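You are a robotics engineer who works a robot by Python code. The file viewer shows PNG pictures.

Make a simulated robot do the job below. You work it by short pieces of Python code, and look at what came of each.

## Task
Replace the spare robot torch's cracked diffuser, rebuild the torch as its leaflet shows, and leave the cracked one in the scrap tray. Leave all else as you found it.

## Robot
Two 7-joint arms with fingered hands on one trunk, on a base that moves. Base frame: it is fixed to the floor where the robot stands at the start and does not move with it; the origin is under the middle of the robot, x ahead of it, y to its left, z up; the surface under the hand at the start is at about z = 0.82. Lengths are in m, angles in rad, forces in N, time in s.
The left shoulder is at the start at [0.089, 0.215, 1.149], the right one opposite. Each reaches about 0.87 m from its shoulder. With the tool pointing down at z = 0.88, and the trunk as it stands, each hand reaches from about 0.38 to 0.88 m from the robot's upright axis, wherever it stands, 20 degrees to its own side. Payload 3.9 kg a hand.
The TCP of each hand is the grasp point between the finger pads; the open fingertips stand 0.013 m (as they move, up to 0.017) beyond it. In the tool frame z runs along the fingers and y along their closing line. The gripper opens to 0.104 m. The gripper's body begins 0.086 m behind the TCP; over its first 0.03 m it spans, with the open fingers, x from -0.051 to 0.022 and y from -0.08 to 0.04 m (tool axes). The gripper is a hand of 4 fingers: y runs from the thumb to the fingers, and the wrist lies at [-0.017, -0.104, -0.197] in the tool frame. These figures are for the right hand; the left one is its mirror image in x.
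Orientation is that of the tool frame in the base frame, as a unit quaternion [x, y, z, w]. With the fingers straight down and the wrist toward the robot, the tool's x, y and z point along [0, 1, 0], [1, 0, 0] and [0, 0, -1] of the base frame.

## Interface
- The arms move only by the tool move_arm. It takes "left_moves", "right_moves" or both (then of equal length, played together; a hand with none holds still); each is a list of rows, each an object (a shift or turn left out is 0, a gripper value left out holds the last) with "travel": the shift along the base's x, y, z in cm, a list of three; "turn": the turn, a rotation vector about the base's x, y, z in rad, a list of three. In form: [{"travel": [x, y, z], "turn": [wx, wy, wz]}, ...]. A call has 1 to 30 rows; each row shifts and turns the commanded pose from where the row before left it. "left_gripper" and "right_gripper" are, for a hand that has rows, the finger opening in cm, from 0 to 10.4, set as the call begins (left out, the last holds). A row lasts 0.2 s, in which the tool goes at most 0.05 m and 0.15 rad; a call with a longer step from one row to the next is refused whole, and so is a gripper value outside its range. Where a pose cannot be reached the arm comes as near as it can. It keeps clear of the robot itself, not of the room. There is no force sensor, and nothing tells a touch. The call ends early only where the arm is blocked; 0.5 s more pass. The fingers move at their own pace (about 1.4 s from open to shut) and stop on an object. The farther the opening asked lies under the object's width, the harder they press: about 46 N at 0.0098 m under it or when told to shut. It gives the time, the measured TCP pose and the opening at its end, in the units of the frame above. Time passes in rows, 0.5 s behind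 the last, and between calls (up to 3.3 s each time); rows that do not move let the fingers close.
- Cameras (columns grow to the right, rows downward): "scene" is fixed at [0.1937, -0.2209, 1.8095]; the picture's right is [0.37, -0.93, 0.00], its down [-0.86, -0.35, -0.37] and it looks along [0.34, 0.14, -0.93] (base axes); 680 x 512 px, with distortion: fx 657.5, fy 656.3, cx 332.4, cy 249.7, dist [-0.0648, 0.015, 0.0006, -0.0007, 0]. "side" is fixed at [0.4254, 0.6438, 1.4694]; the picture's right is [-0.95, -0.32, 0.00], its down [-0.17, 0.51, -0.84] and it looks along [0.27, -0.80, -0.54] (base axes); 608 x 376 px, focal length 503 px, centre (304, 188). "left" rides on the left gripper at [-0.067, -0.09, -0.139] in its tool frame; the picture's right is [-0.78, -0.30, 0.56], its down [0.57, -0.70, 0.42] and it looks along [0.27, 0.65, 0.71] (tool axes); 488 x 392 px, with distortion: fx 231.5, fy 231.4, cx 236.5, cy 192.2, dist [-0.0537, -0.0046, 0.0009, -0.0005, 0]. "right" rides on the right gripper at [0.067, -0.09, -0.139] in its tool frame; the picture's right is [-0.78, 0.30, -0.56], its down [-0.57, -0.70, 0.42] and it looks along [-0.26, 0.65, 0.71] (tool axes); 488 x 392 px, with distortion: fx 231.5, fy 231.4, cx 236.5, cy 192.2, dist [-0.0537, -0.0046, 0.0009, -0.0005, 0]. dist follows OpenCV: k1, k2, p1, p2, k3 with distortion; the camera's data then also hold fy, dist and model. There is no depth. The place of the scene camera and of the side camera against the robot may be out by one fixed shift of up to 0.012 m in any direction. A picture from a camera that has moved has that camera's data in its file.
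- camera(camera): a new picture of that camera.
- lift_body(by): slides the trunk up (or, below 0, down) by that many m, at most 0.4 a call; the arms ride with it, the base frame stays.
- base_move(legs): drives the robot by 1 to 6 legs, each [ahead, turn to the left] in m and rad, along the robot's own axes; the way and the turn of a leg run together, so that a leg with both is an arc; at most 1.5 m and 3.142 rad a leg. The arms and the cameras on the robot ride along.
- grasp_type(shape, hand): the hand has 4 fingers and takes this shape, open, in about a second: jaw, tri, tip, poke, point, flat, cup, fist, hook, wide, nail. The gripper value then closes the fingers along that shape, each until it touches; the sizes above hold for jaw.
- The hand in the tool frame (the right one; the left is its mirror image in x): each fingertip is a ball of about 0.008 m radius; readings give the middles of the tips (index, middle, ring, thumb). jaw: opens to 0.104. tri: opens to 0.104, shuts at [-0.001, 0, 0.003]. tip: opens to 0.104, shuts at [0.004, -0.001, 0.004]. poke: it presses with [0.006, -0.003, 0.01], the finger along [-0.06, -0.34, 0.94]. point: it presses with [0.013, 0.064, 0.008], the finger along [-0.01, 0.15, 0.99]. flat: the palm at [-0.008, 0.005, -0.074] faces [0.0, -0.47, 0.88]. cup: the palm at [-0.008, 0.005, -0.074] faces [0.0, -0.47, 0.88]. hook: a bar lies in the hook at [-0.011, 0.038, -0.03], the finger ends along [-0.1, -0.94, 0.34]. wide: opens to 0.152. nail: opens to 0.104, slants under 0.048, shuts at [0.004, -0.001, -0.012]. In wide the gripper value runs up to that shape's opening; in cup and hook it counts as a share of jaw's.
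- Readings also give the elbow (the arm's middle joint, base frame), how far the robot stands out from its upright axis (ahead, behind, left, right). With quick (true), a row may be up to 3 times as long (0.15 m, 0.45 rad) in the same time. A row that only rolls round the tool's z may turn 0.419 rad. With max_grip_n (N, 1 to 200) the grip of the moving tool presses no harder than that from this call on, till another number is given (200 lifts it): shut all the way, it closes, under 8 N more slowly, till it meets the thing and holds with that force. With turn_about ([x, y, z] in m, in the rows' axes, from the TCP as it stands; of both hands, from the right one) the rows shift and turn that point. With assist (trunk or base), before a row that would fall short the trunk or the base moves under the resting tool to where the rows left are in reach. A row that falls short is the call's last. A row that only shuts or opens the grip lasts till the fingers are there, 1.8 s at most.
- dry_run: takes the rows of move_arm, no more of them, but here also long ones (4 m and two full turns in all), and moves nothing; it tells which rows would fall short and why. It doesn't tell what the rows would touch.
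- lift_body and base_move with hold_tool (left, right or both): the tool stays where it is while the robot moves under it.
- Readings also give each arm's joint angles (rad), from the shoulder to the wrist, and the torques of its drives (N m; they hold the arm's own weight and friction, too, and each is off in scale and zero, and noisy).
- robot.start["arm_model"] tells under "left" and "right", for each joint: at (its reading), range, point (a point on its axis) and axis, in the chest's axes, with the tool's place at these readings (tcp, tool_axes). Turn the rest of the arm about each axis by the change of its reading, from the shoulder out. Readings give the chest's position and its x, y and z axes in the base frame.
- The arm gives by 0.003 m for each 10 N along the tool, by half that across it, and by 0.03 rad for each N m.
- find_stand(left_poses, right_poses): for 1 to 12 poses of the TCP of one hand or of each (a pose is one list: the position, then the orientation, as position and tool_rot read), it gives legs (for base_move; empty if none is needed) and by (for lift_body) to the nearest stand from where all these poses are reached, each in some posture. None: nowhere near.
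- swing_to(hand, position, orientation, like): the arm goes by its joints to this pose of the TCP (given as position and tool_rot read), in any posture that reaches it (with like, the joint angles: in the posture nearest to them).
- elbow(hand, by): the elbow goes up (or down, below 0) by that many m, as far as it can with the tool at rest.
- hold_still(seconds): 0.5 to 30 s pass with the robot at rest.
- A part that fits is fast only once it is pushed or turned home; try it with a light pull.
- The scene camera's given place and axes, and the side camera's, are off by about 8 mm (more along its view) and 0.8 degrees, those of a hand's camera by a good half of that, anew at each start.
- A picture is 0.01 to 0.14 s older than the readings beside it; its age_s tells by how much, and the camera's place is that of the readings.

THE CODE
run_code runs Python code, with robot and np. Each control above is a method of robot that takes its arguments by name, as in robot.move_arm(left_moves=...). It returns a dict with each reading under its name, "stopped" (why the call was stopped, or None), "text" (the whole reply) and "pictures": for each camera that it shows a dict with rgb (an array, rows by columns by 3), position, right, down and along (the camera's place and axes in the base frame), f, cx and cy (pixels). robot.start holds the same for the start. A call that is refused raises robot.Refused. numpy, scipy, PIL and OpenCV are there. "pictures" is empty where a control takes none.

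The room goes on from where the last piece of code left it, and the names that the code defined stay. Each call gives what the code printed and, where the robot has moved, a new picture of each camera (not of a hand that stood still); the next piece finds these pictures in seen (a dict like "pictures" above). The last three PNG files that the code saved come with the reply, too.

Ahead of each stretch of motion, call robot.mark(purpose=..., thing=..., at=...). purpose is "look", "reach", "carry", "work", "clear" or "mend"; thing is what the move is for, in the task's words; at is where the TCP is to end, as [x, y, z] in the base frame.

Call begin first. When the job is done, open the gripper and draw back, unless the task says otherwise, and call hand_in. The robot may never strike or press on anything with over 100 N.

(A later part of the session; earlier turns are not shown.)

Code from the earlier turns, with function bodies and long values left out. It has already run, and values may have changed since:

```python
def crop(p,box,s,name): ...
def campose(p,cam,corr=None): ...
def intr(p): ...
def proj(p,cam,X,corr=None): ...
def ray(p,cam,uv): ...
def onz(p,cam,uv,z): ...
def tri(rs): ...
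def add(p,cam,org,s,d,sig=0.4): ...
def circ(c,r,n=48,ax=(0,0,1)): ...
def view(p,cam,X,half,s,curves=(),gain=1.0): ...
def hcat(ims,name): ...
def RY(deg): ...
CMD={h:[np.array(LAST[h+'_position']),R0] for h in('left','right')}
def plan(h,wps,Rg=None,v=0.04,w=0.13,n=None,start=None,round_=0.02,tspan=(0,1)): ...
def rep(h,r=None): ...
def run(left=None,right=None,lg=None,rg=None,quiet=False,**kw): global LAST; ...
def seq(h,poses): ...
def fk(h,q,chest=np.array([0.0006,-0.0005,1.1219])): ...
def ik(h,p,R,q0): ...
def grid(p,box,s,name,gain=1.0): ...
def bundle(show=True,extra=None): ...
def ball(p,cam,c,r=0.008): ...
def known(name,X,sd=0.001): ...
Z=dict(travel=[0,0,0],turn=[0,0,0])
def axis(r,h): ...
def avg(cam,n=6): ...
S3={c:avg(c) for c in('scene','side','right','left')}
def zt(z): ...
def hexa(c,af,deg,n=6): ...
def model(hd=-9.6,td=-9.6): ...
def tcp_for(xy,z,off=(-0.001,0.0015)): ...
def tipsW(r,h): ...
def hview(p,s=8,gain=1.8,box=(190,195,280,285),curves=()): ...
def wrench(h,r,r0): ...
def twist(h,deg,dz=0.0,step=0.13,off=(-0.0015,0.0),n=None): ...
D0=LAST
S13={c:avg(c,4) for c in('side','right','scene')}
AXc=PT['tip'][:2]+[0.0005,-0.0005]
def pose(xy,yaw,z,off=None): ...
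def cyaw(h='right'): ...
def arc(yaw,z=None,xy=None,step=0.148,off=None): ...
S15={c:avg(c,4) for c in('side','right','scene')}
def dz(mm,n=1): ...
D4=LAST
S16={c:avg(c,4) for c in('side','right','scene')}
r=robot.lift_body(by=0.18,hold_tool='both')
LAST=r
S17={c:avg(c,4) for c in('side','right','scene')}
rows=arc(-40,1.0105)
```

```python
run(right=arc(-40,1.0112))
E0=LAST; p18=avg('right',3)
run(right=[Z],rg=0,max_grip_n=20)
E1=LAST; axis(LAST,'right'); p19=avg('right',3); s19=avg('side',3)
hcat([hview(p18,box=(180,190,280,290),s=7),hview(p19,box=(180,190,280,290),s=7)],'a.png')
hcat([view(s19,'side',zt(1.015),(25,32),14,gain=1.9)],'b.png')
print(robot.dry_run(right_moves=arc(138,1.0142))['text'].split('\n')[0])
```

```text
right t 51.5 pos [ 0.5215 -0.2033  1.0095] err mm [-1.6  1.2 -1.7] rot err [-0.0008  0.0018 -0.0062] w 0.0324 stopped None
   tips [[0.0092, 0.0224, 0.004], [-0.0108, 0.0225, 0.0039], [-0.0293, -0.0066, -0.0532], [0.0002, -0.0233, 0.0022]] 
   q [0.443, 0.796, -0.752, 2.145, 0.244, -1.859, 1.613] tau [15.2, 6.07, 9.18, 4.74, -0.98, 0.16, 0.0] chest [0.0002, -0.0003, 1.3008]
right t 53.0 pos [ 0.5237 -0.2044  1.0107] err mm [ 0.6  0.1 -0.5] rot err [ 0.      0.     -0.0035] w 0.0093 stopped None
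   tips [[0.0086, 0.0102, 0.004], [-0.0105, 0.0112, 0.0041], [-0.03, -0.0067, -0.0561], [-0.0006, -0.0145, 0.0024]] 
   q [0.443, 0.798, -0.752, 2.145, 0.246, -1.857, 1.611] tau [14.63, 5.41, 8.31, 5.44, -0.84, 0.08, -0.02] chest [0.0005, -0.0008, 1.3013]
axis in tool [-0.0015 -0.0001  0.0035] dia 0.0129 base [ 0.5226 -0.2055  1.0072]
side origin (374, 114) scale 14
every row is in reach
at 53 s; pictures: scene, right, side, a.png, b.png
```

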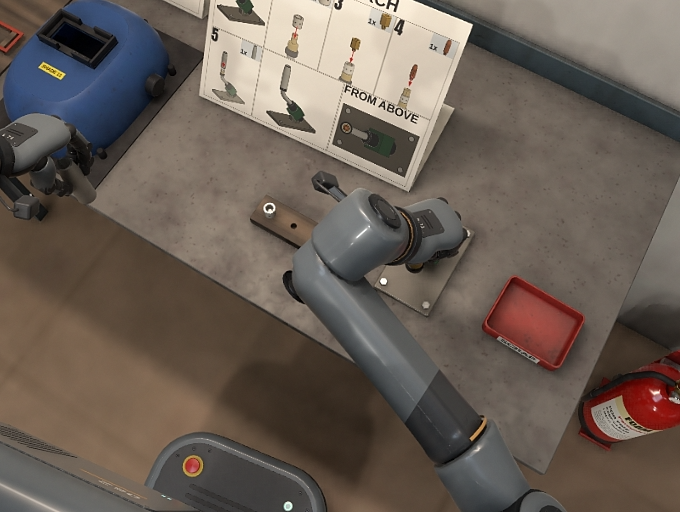

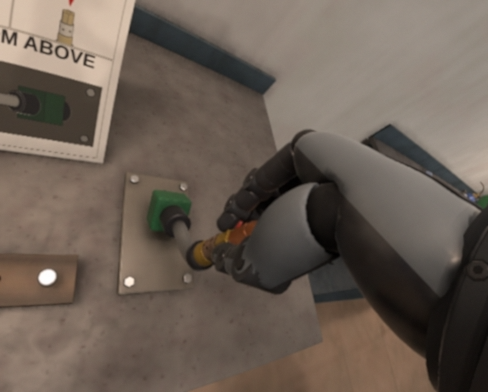

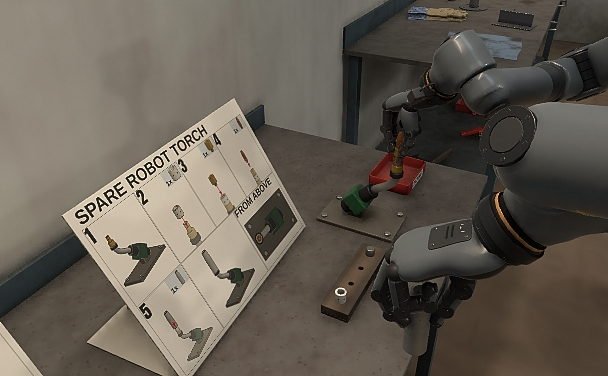

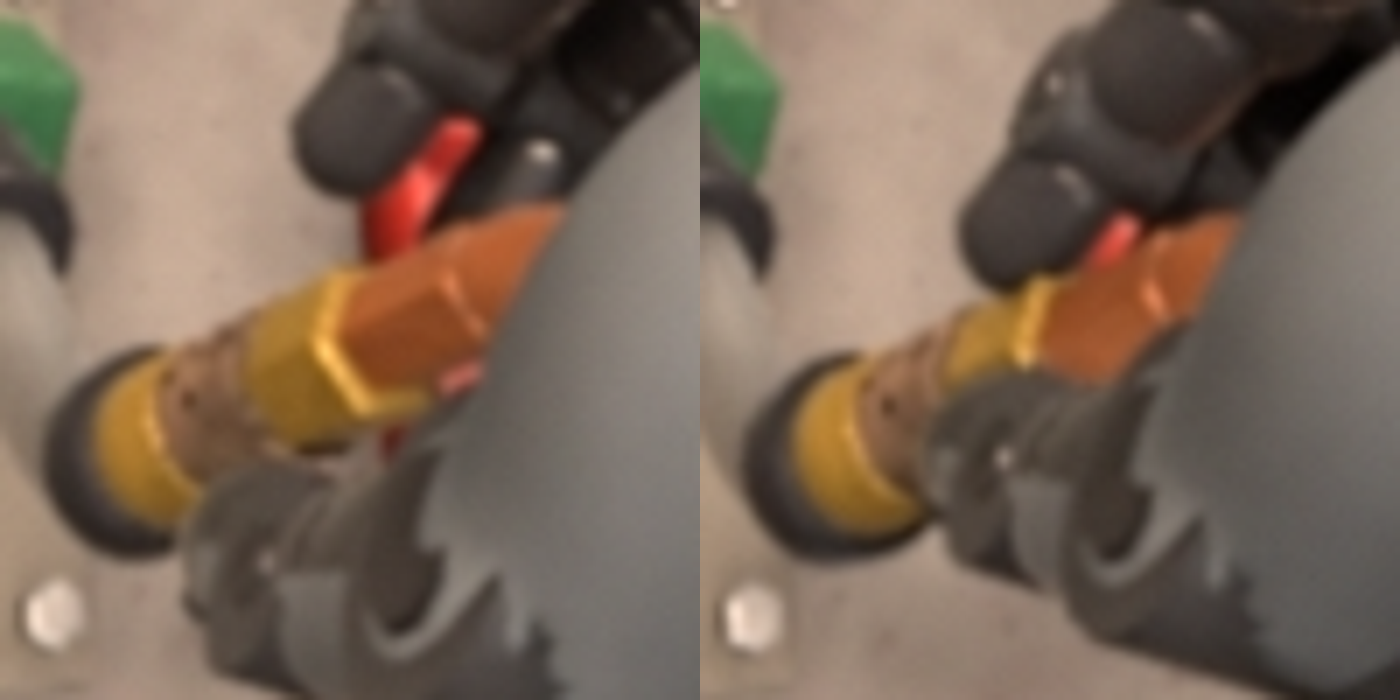

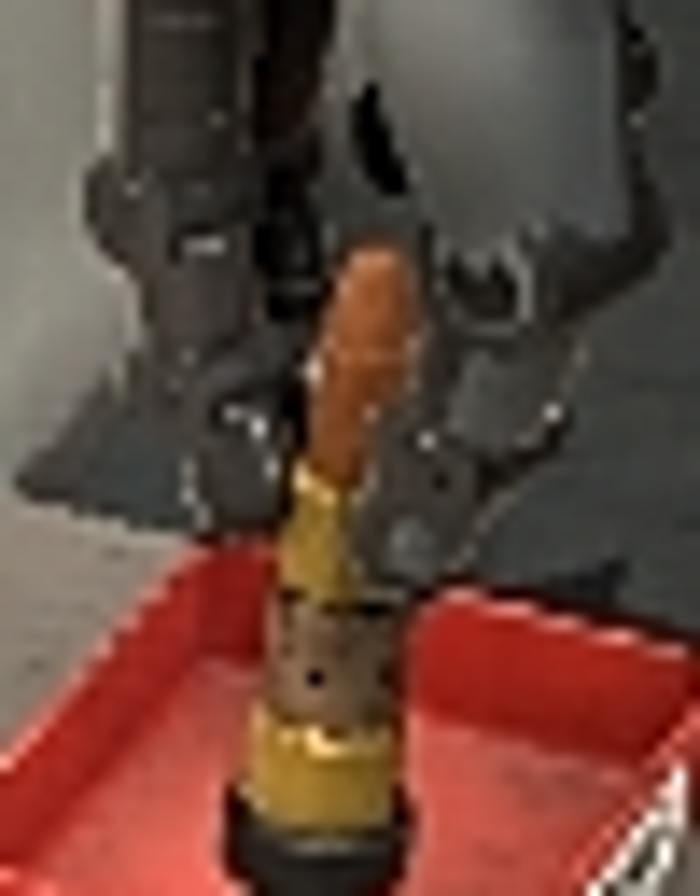

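```python
robot.mark(purpose="work",thing="tip holder",at=pose(AXc,138,1.0144).tolist())
run(right=arc(138,1.0144))
E2=LAST; axis(LAST,'right')
S20={c:avg(c,3) for c in('side','right','scene')}
hcat([hview(p19,box=(180,190,280,290),s=7),hview(S20['right'],box=(180,190,280,290),s=7)],'a.png')
hcat([view(s['side'],'side',zt(1.005),(10,24),18,gain=1.9) for s in (S17,S20)]+[view(s['scene'],'scene',zt(1.005),(11,18),24,gain=1.5) for s in (S17,S20)],'b.png')
```

```text
right t 57.8 pos [ 0.5191 -0.209   1.0127] err mm [-2.4 -1.1 -1.7] rot err [0.0057 0.0069 0.0009] w 0.0098 stopped None
   tips [[0.0079, 0.009, 0.002], [-0.0116, 0.0116, 0.0036], [-0.0296, -0.0055, -0.0646], [0.0004, -0.0131, 0.0022]] 
   q [0.859, 0.92, -0.738, 1.536, 1.876, -1.789, -1.662] tau [26.65, 8.88, 12.66, 3.22, 0.18, 0.4, -0.09] chest [0.0006, -0.0012, 1.3013]
axis in tool [-0.0032  0.0004  0.0026] dia 0.012 base [ 0.5209 -0.2063  1.0101]
side origin (388, 126) scale 18
side origin (388, 126) scale 18
scene origin (408, 232) scale 24
scene origin (408, 232) scale 24
at 58 s; pictures: scene, right, side, a.png, b.png
```

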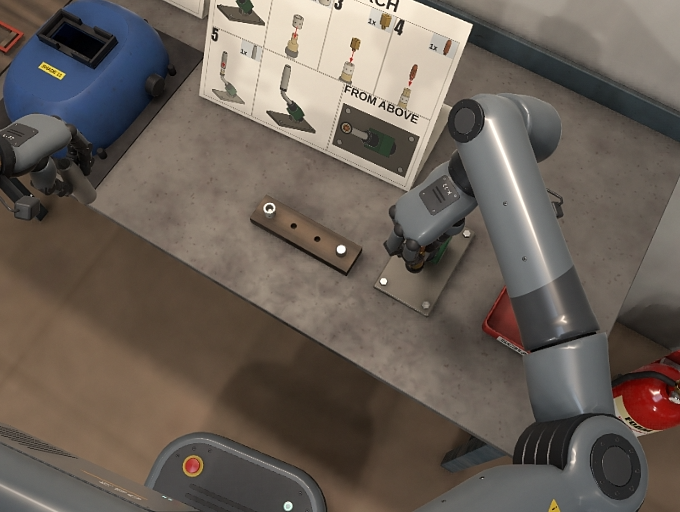

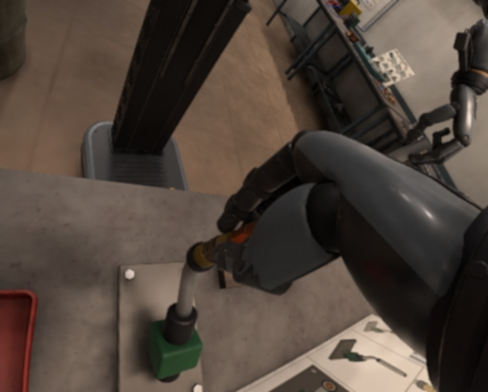

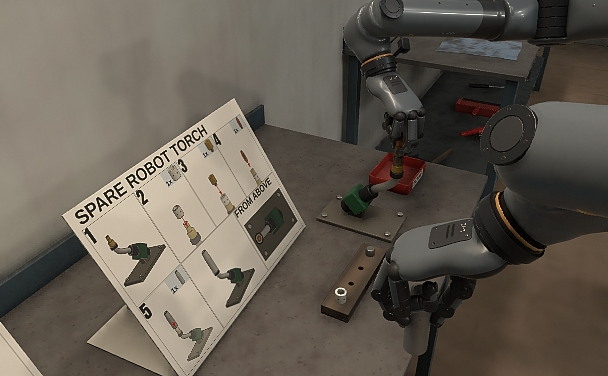

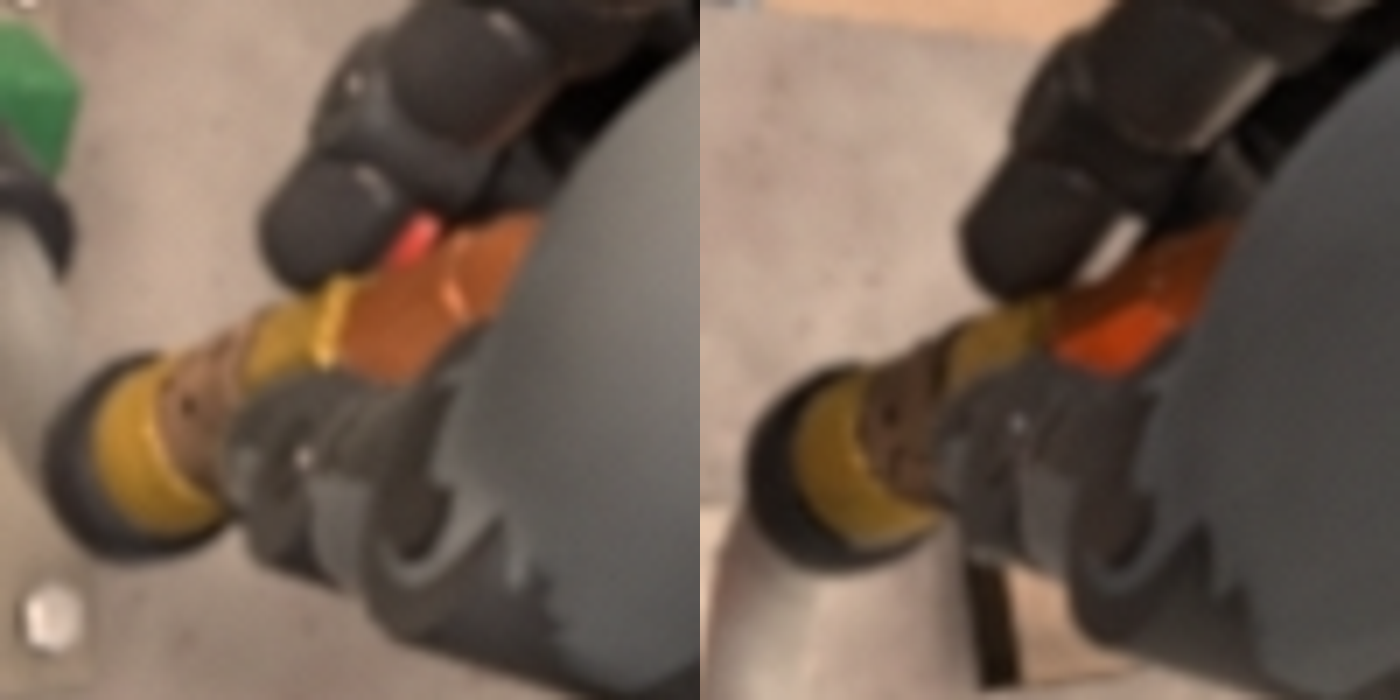

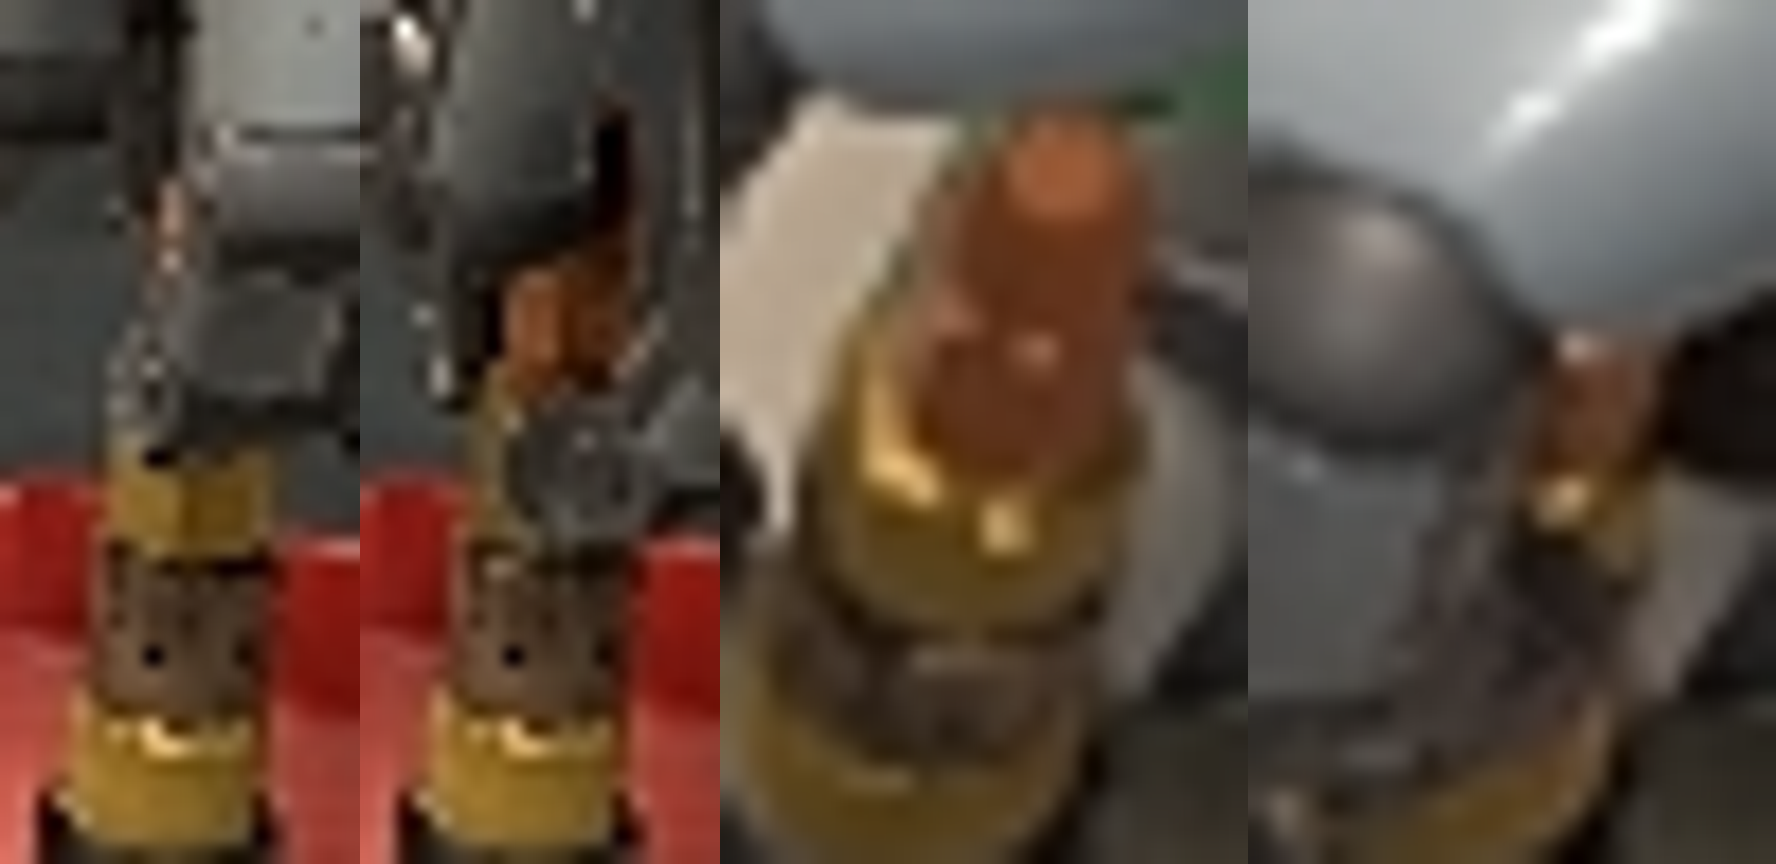

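```python
def back(yaw,z,roll=0.3):
    # open-handed return: centre the TCP, roll quickly, end on the grasp pose
    p=CMD['right'][0]; d=np.radians(yaw-cyaw()); s=np.sign(d); mid=np.r_[AXc,z]; e=pose(AXc,yaw,z)
    n=int(np.ceil((abs(d)-0.28)/roll))
    return [dict(travel=((mid-p)*100).tolist(),turn=[0,0,s*0.14])]+[dict(travel=[0,0,0],turn=[0,0,(d-s*0.28)/n])]*n+[dict(travel=((e-mid)*100).tolist(),turn=[0,0,s*0.14])]
run(right=dz(-2)+[Z],rg=3.1)
E3=LAST; wrench('right',E2,E3)
S21={c:avg(c,3) for c in('side','right','scene')}
rows=back(-40,1.0118); print(robot.dry_run(right_moves=rows)['text'].split('\n')[0])
run(right=rows)
E4=LAST; p22=avg('right',3); s22=avg('side',3)
hcat([hview(p18,box=(180,190,280,290),s=7),hview(p22,box=(180,190,280,290),s=7)],'a.png')
hcat([view(s,'side',zt(1.005),(14,26),16,gain=1.9) for s in (S3['side'],S21['side'],s22)],'b.png')
```

```text
right t 58.6 pos [ 0.5207 -0.2073  1.0133] err mm [-0.8  0.6  0.9] rot err [0.0047 0.0043 0.0028] w 0.0161 stopped None
   tips [[0.0077, 0.0128, 0.0028], [-0.0111, 0.0148, 0.0036], [-0.0296, -0.0055, -0.0646], [0.0003, -0.0177, 0.0019]] 
   q [0.86, 0.918, -0.737, 1.536, 1.873, -1.789, -1.66] tau [22.26, 8.95, 10.55, 2.79, -0.08, 0.17, 0.02] chest [0.0008, 0.0006, 1.3013]
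force by hand on thing [1.8 1.  6.4] dtau [ 4.39 -0.07  2.11  0.43  0.26  0.23 -0.11]
every row is in reach
right t 61.7 pos [ 0.5228 -0.203   1.0122] err mm [-0.3  1.5  0.4] rot err [ 0.0054  0.0025 -0.0009] w 0.0333 stopped None
   tips [[0.0094, 0.0233, 0.0037], [-0.0112, 0.0232, 0.0042], [-0.0299, -0.0067, -0.0534], [0.0003, -0.0236, 0.0015]] 
   q [0.461, 0.826, -0.77, 2.155, 0.276, -1.85, 1.635] tau [15.36, 5.84, 9.21, 4.67, -0.96, 0.14, -0.04] chest [0.0003, 0.0003, 1.3003]
side origin (384, 124) scale 16
side origin (384, 124) scale 16
side origin (384, 124) scale 16
at 62 s; pictures: scene, right, side, a.png, b.png
```

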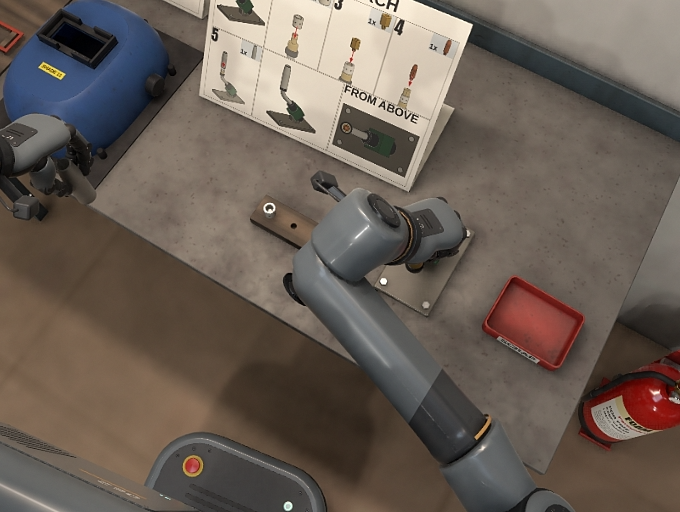

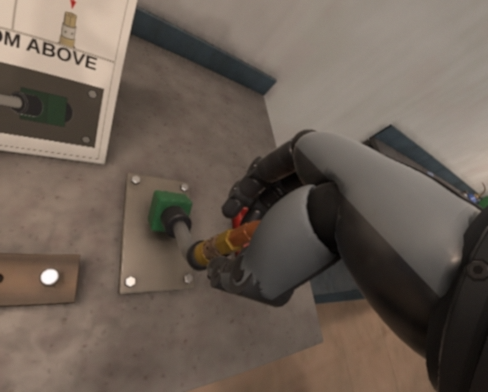

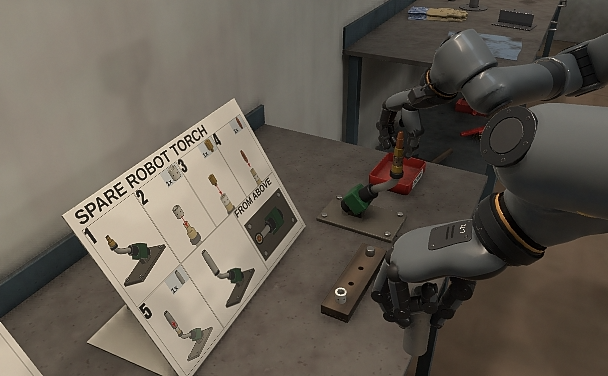

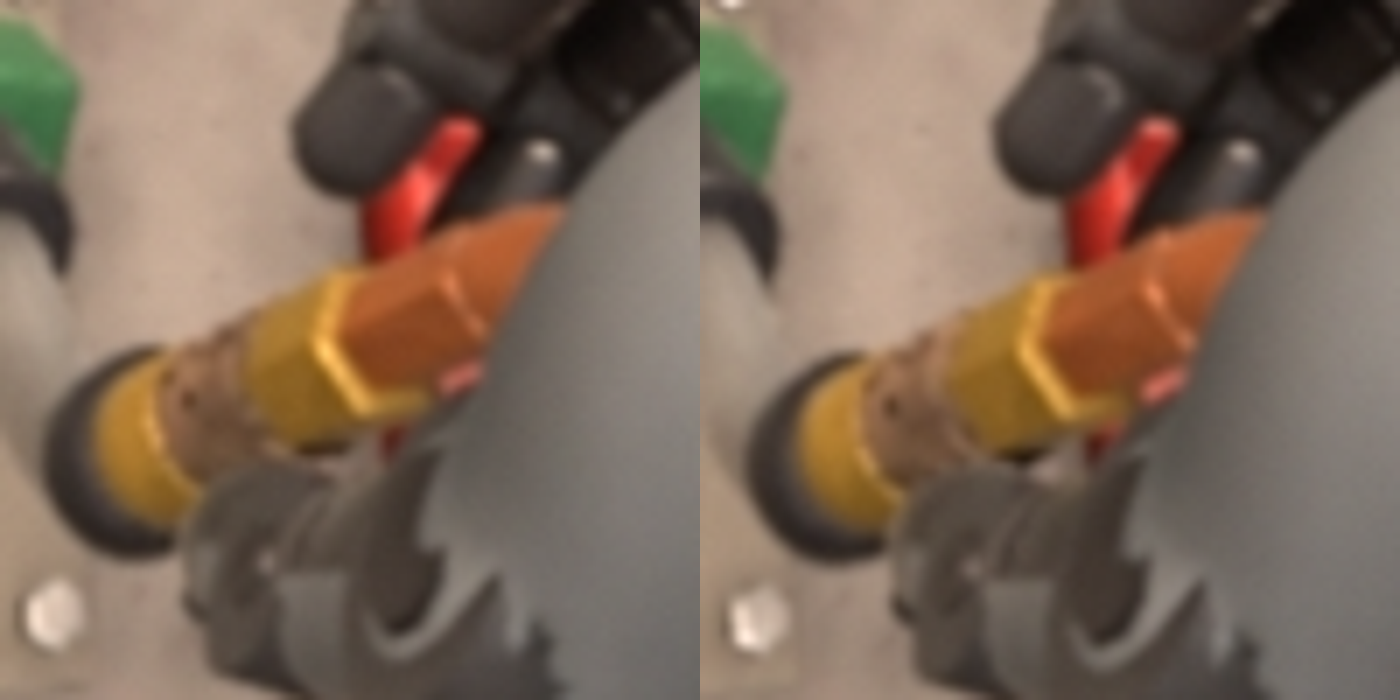

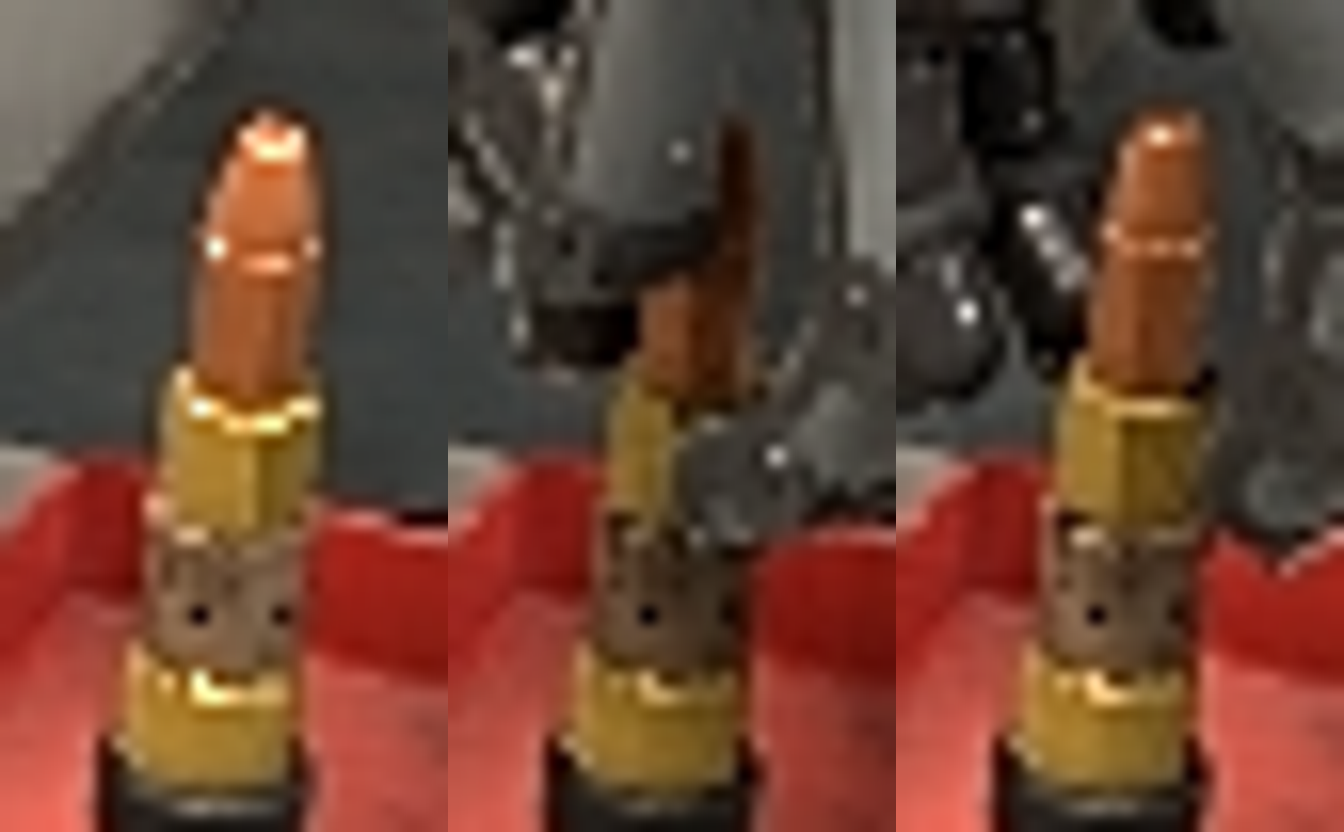

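```python
run(right=[Z],rg=0,max_grip_n=20,quiet=True)
run(right=arc(138,1.015))
E5=LAST; wrench('right',E5,E3)
S23={c:avg(c,3) for c in('side','right')}
hcat([hview(S20['right'],box=(180,190,280,290),s=7),hview(S23['right'],box=(180,190,280,290),s=7)],'a.png')
hcat([view(s,'side',zt(1.005),(14,26),16,gain=1.9) for s in (S20['side'],S23['side'])],'b.png')
```

```text
right t 68.1 pos [ 0.5207 -0.2096  1.0133] err mm [-0.8 -1.7 -1.7] rot err [-0.0053  0.002   0.0001] w 0.0089 stopped None
   tips [[0.0077, 0.0085, 0.0032], [-0.0114, 0.0127, 0.0025], [-0.0304, -0.0053, -0.0636], [0.0, -0.0117, 0.001]] 
   q [0.867, 0.929, -0.752, 1.541, 1.878, -1.784, -1.658] tau [24.52, 8.54, 12.61, 3.98, 0.36, 0.62, -0.1] chest [0.0001, -0.0008, 1.3014]
force by hand on thing [1.4 2.3 4.7] dtau [ 2.26 -0.41  2.06  1.19  0.44  0.45 -0.12]
side origin (384, 124) scale 16
side origin (384, 124) scale 16
at 68 s; pictures: scene, right, side, a.png, b.png
```

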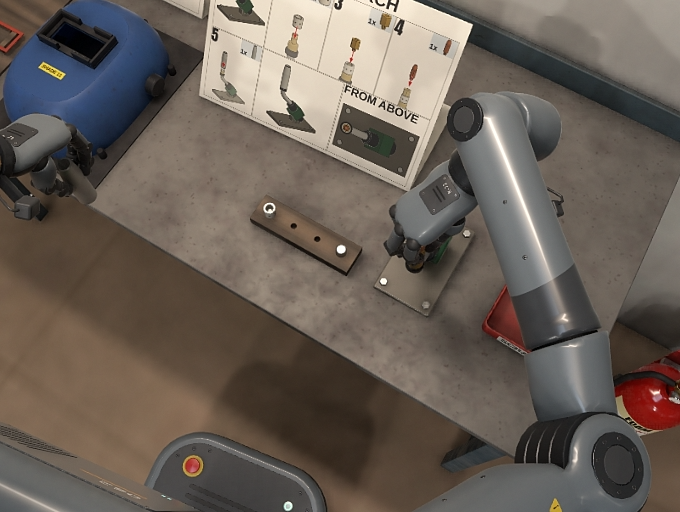

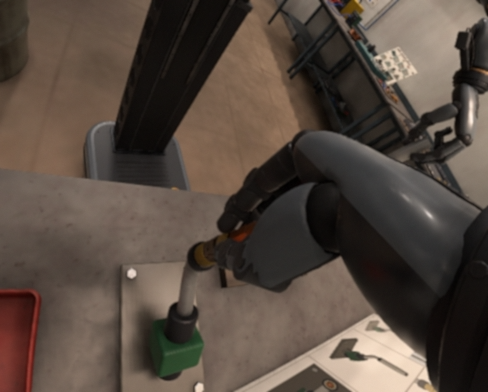

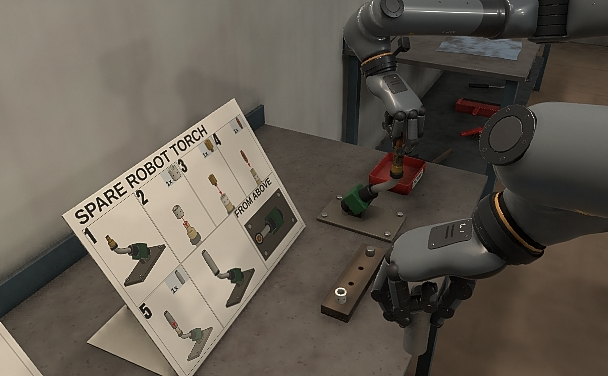

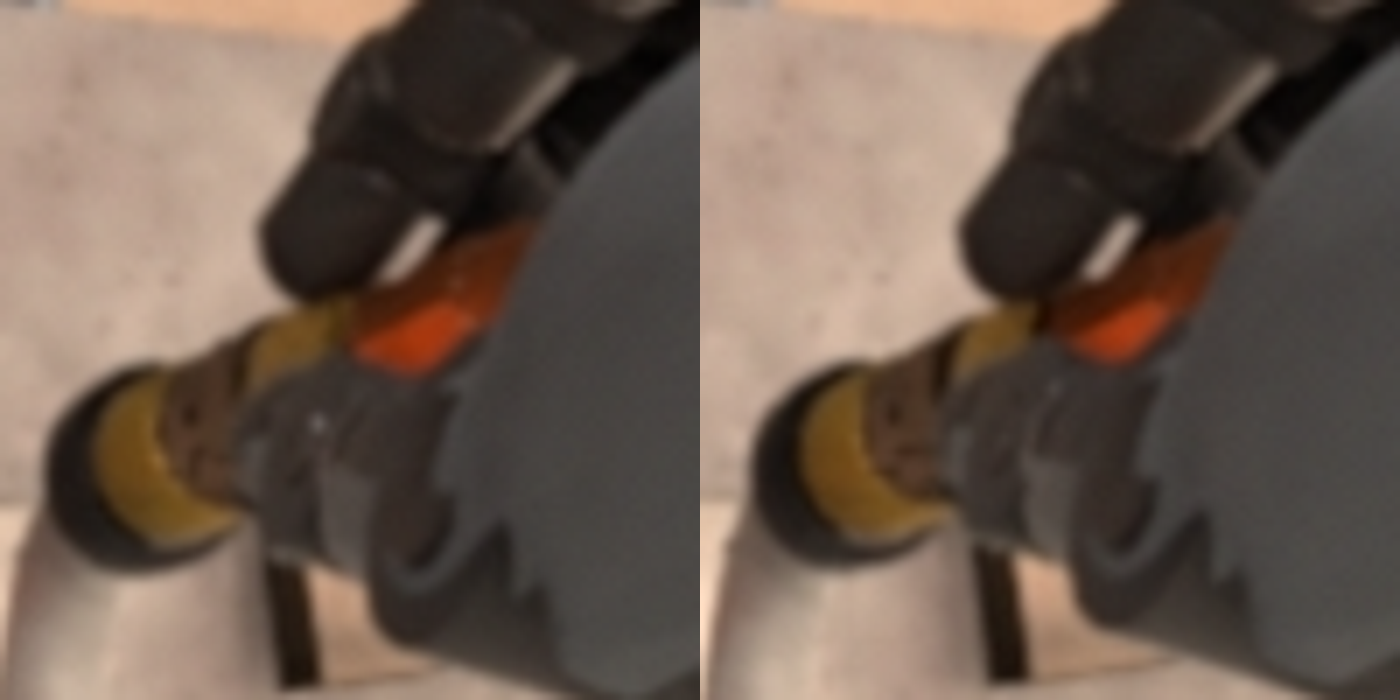

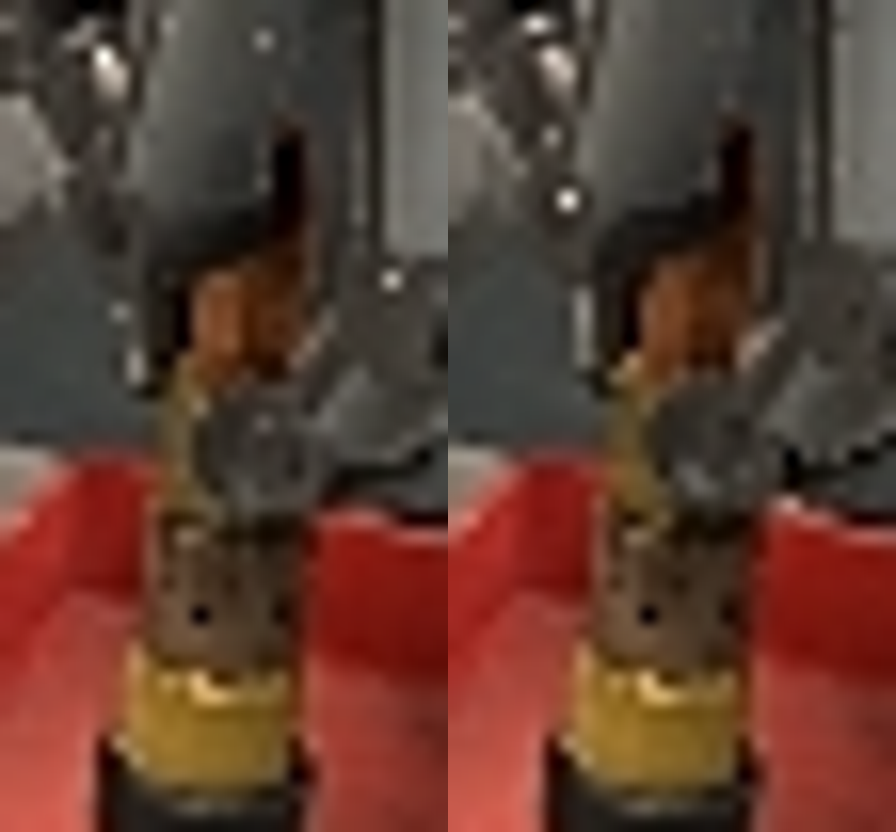

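```python
run(right=dz(-2)+[Z],rg=3.1,quiet=True)
run(right=back(-40,1.0112))
E6=LAST; p24=avg('right',3); s24=avg('side',4)
hcat([hview(p22,box=(180,190,280,290),s=7),hview(p24,box=(180,190,280,290),s=7)],'a.png')
hcat([view(s,'side',zt(1.005),(14,26),16,gain=1.9) for s in (S3['side'],s22,s24)],'b.png')
```

```text
right t 72.0 pos [ 0.5217 -0.2046  1.0134] err mm [-1.4 -0.1  2.2] rot err [ 0.0008 -0.0018  0.0036] w 0.0318 stopped None
   tips [[0.0088, 0.0228, 0.0032], [-0.0112, 0.0232, 0.0041], [-0.0299, -0.0073, -0.0535], [-0.0002, -0.0239, 0.0029]] 
   q [0.471, 0.85, -0.784, 2.166, 0.291, -1.84, 1.649] tau [15.63, 6.1, 8.95, 4.39, -1.04, 0.14, -0.04] chest [0.0003, 0.0001, 1.3015]
side origin (384, 124) scale 16
side origin (384, 124) scale 16
side origin (384, 124) scale 16
at 72 s; pictures: scene, right, side, a.png, b.png
```

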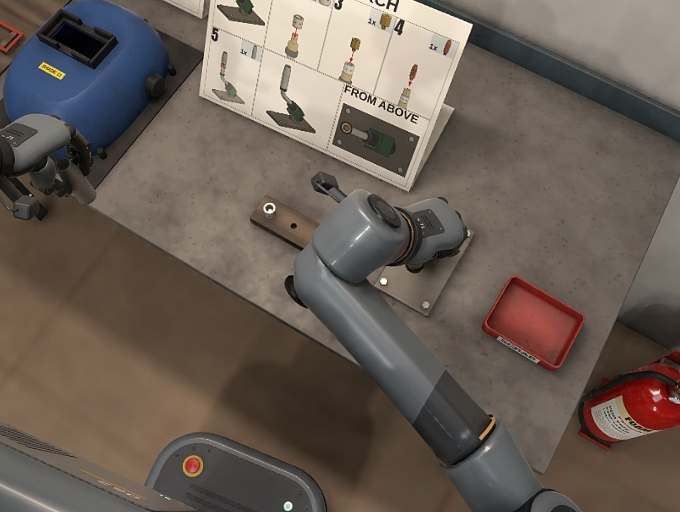

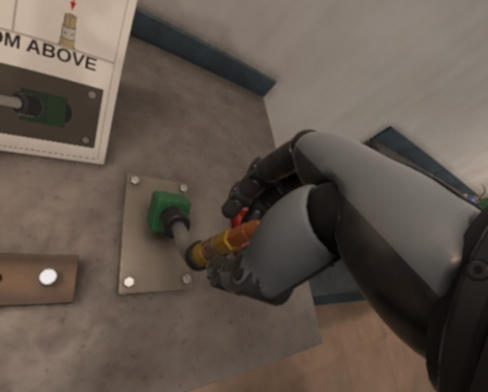

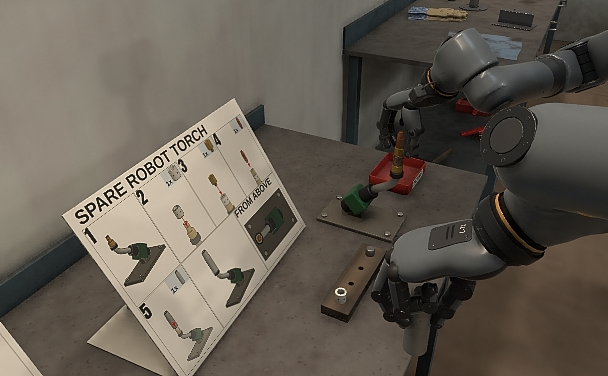

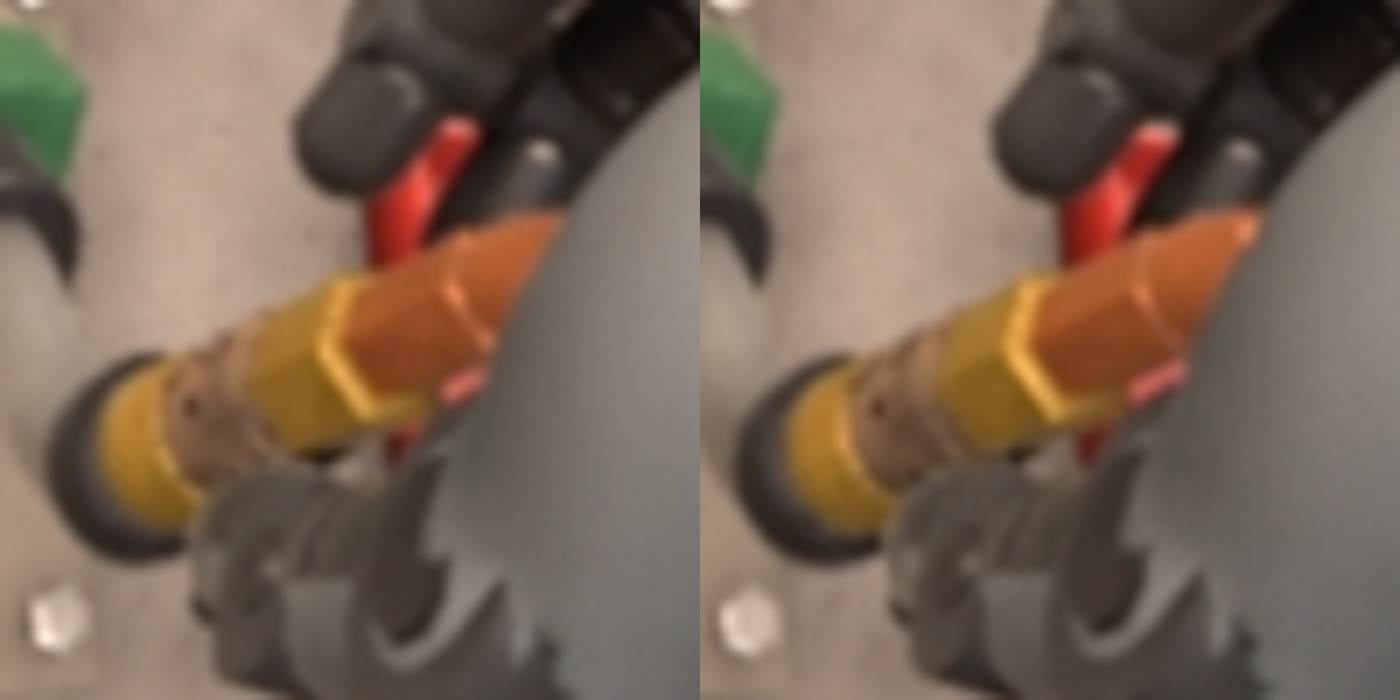

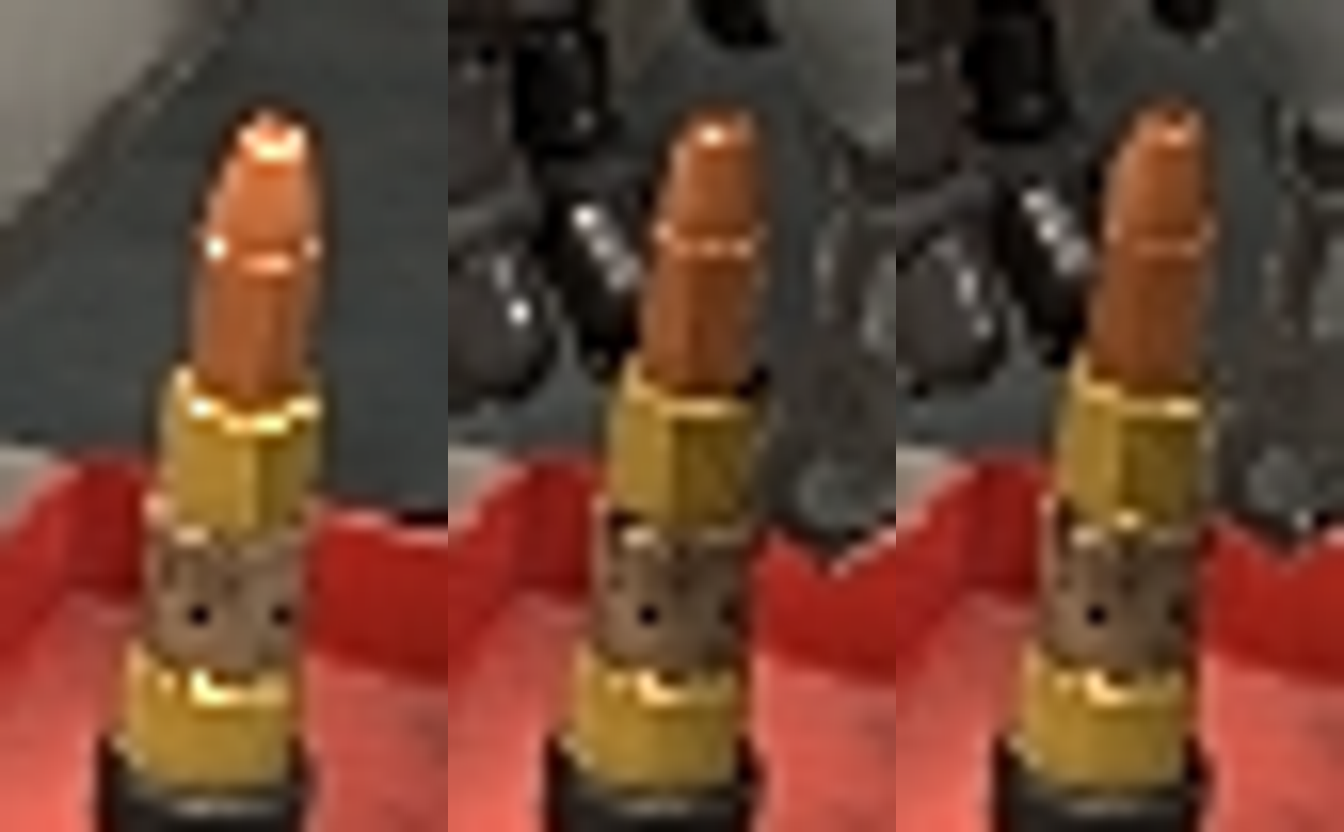

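```python
run(right=dz(-1.5),quiet=True)
run(right=[Z],rg=0,max_grip_n=20)
z0=CMD['right'][0][2]
run(right=arc(138,z0+0.0035))
E7=LAST; wrench('right',E7,E3)
S25={c:avg(c,3) for c in('side','right')}
hcat([hview(S23['right'],box=(180,190,280,290),s=7),hview(S25['right'],box=(180,190,280,290),s=7)],'a.png')
hcat([view(s,'side',zt(1.005),(14,26),16,gain=1.9) for s in (S23['side'],S25['side'])],'b.png')
```

```text
right t 74.0 pos [ 0.5224 -0.2036  1.0104] err mm [-0.7  0.9  0.7] rot err [-0.0008  0.0018 -0.0009] w 0.0112 stopped None
   tips [[0.0082, 0.0113, 0.0031], [-0.0114, 0.0122, 0.0038], [-0.0302, -0.0073, -0.0557], [-0.0004, -0.0127, 0.0025]] 
   q [0.475, 0.843, -0.787, 2.157, 0.288, -1.843, 1.655] tau [14.65, 6.22, 9.19, 4.8, -1.15, 0.16, 0.02] chest [0.0006, -0.0001, 1.3014]
right t 78.7 pos [ 0.5203 -0.209   1.0122] err mm [-1.2 -1.1 -1. ] rot err [0.0037 0.0016 0.0009] w 0.0077 stopped None
   tips [[0.0085, 0.0093, 0.0026], [-0.0114, 0.0122, 0.0038], [-0.0297, -0.0034, -0.0653], [0.0006, -0.0118, 0.0027]] 
   q [0.874, 0.937, -0.768, 1.541, 1.89, -1.768, -1.669] tau [25.3, 8.0, 11.9, 3.25, 0.31, 0.49, -0.1] chest [0.0004, 0.0001, 1.303]
force by hand on thing [1.1 1.9 3.9] dtau [ 3.04 -0.95  1.35  0.46  0.39  0.32 -0.12]
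side origin (384, 124) scale 16
side origin (384, 124) scale 16
at 79 s; pictures: scene, right, side, a.png, b.png
```

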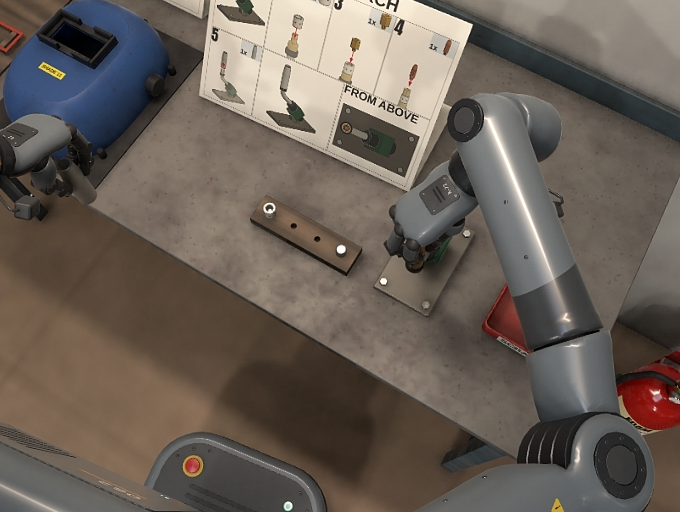

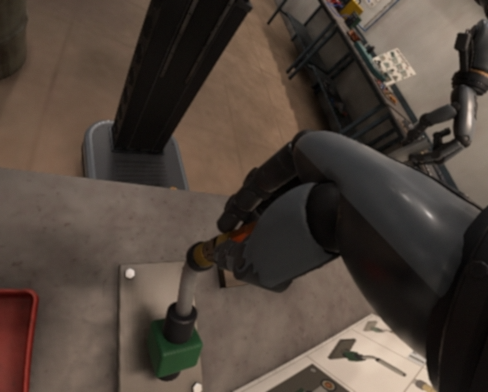

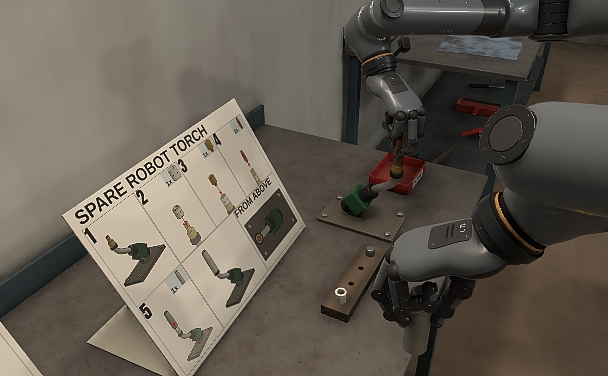

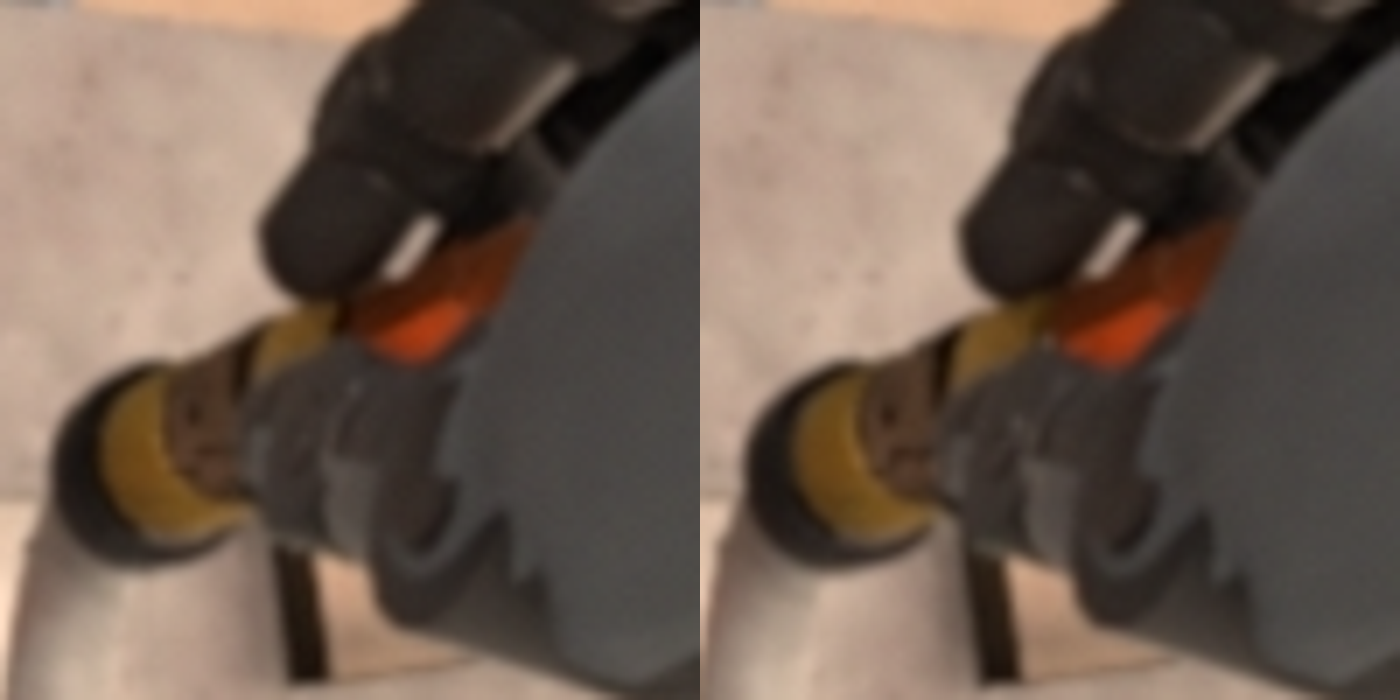

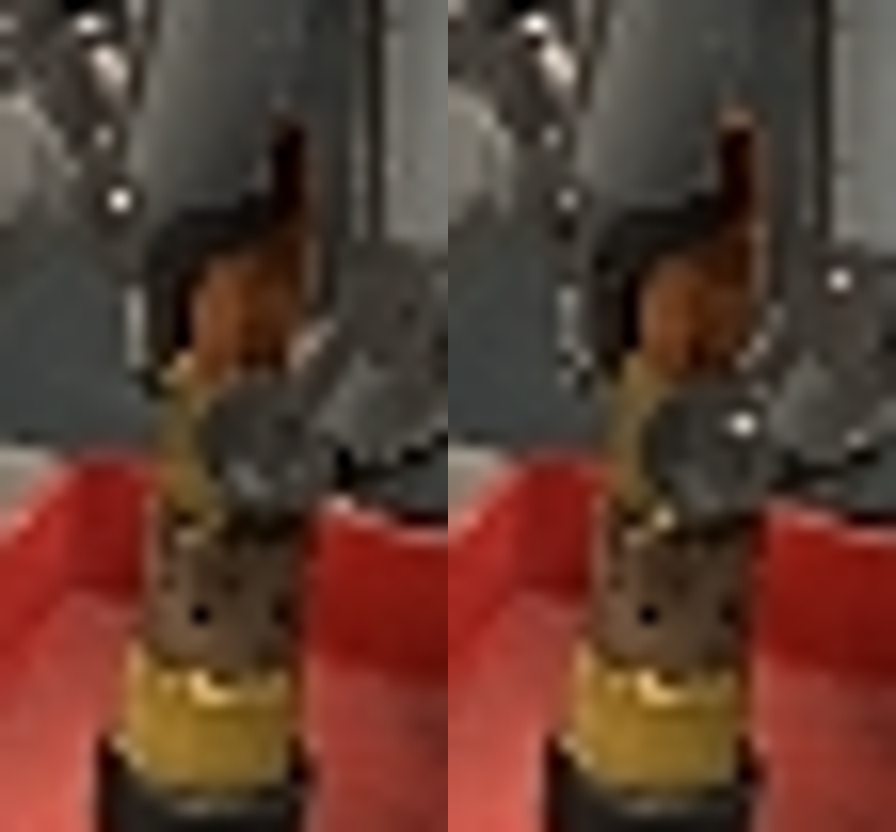

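```python
run(right=[dict(travel=[-0.04,-0.04,0.15],turn=[0,0,0])]*2)
E8=LAST; wrench('right',E8,E3)
S26={c:avg(c,3) for c in('side','right')}
hcat([hview(S25['right'],box=(180,190,280,290),s=7),hview(S26['right'],box=(180,190,280,290),s=7)],'a.png')
hcat([view(s,'side',zt(1.005),(14,26),16,gain=1.9) for s in (S25['side'],S26['side'])],'b.png')
```

```text
right t 79.4 pos [ 0.5201 -0.209   1.0127] err mm [-0.6 -0.3 -3.5] rot err [0.0028 0.0035 0.0028] w 0.0075 stopped None
   tips [[0.0085, 0.0093, 0.0026], [-0.0114, 0.0122, 0.0038], [-0.0297, -0.0034, -0.0653], [0.0006, -0.0118, 0.0027]] 
   q [0.874, 0.939, -0.766, 1.546, 1.894, -1.77, -1.665] tau [25.42, 9.91, 13.11, 4.2, 0.49, 0.29, 0.04] chest [0.0018, -0.0008, 1.3043]
force by hand on thing [0.4 1.3 7.5] dtau [3.16 0.96 2.56 1.41 0.57 0.12 0.02]
side origin (384, 124) scale 16
side origin (384, 124) scale 16
at 79 s; pictures: scene, side, a.png, b.png
```

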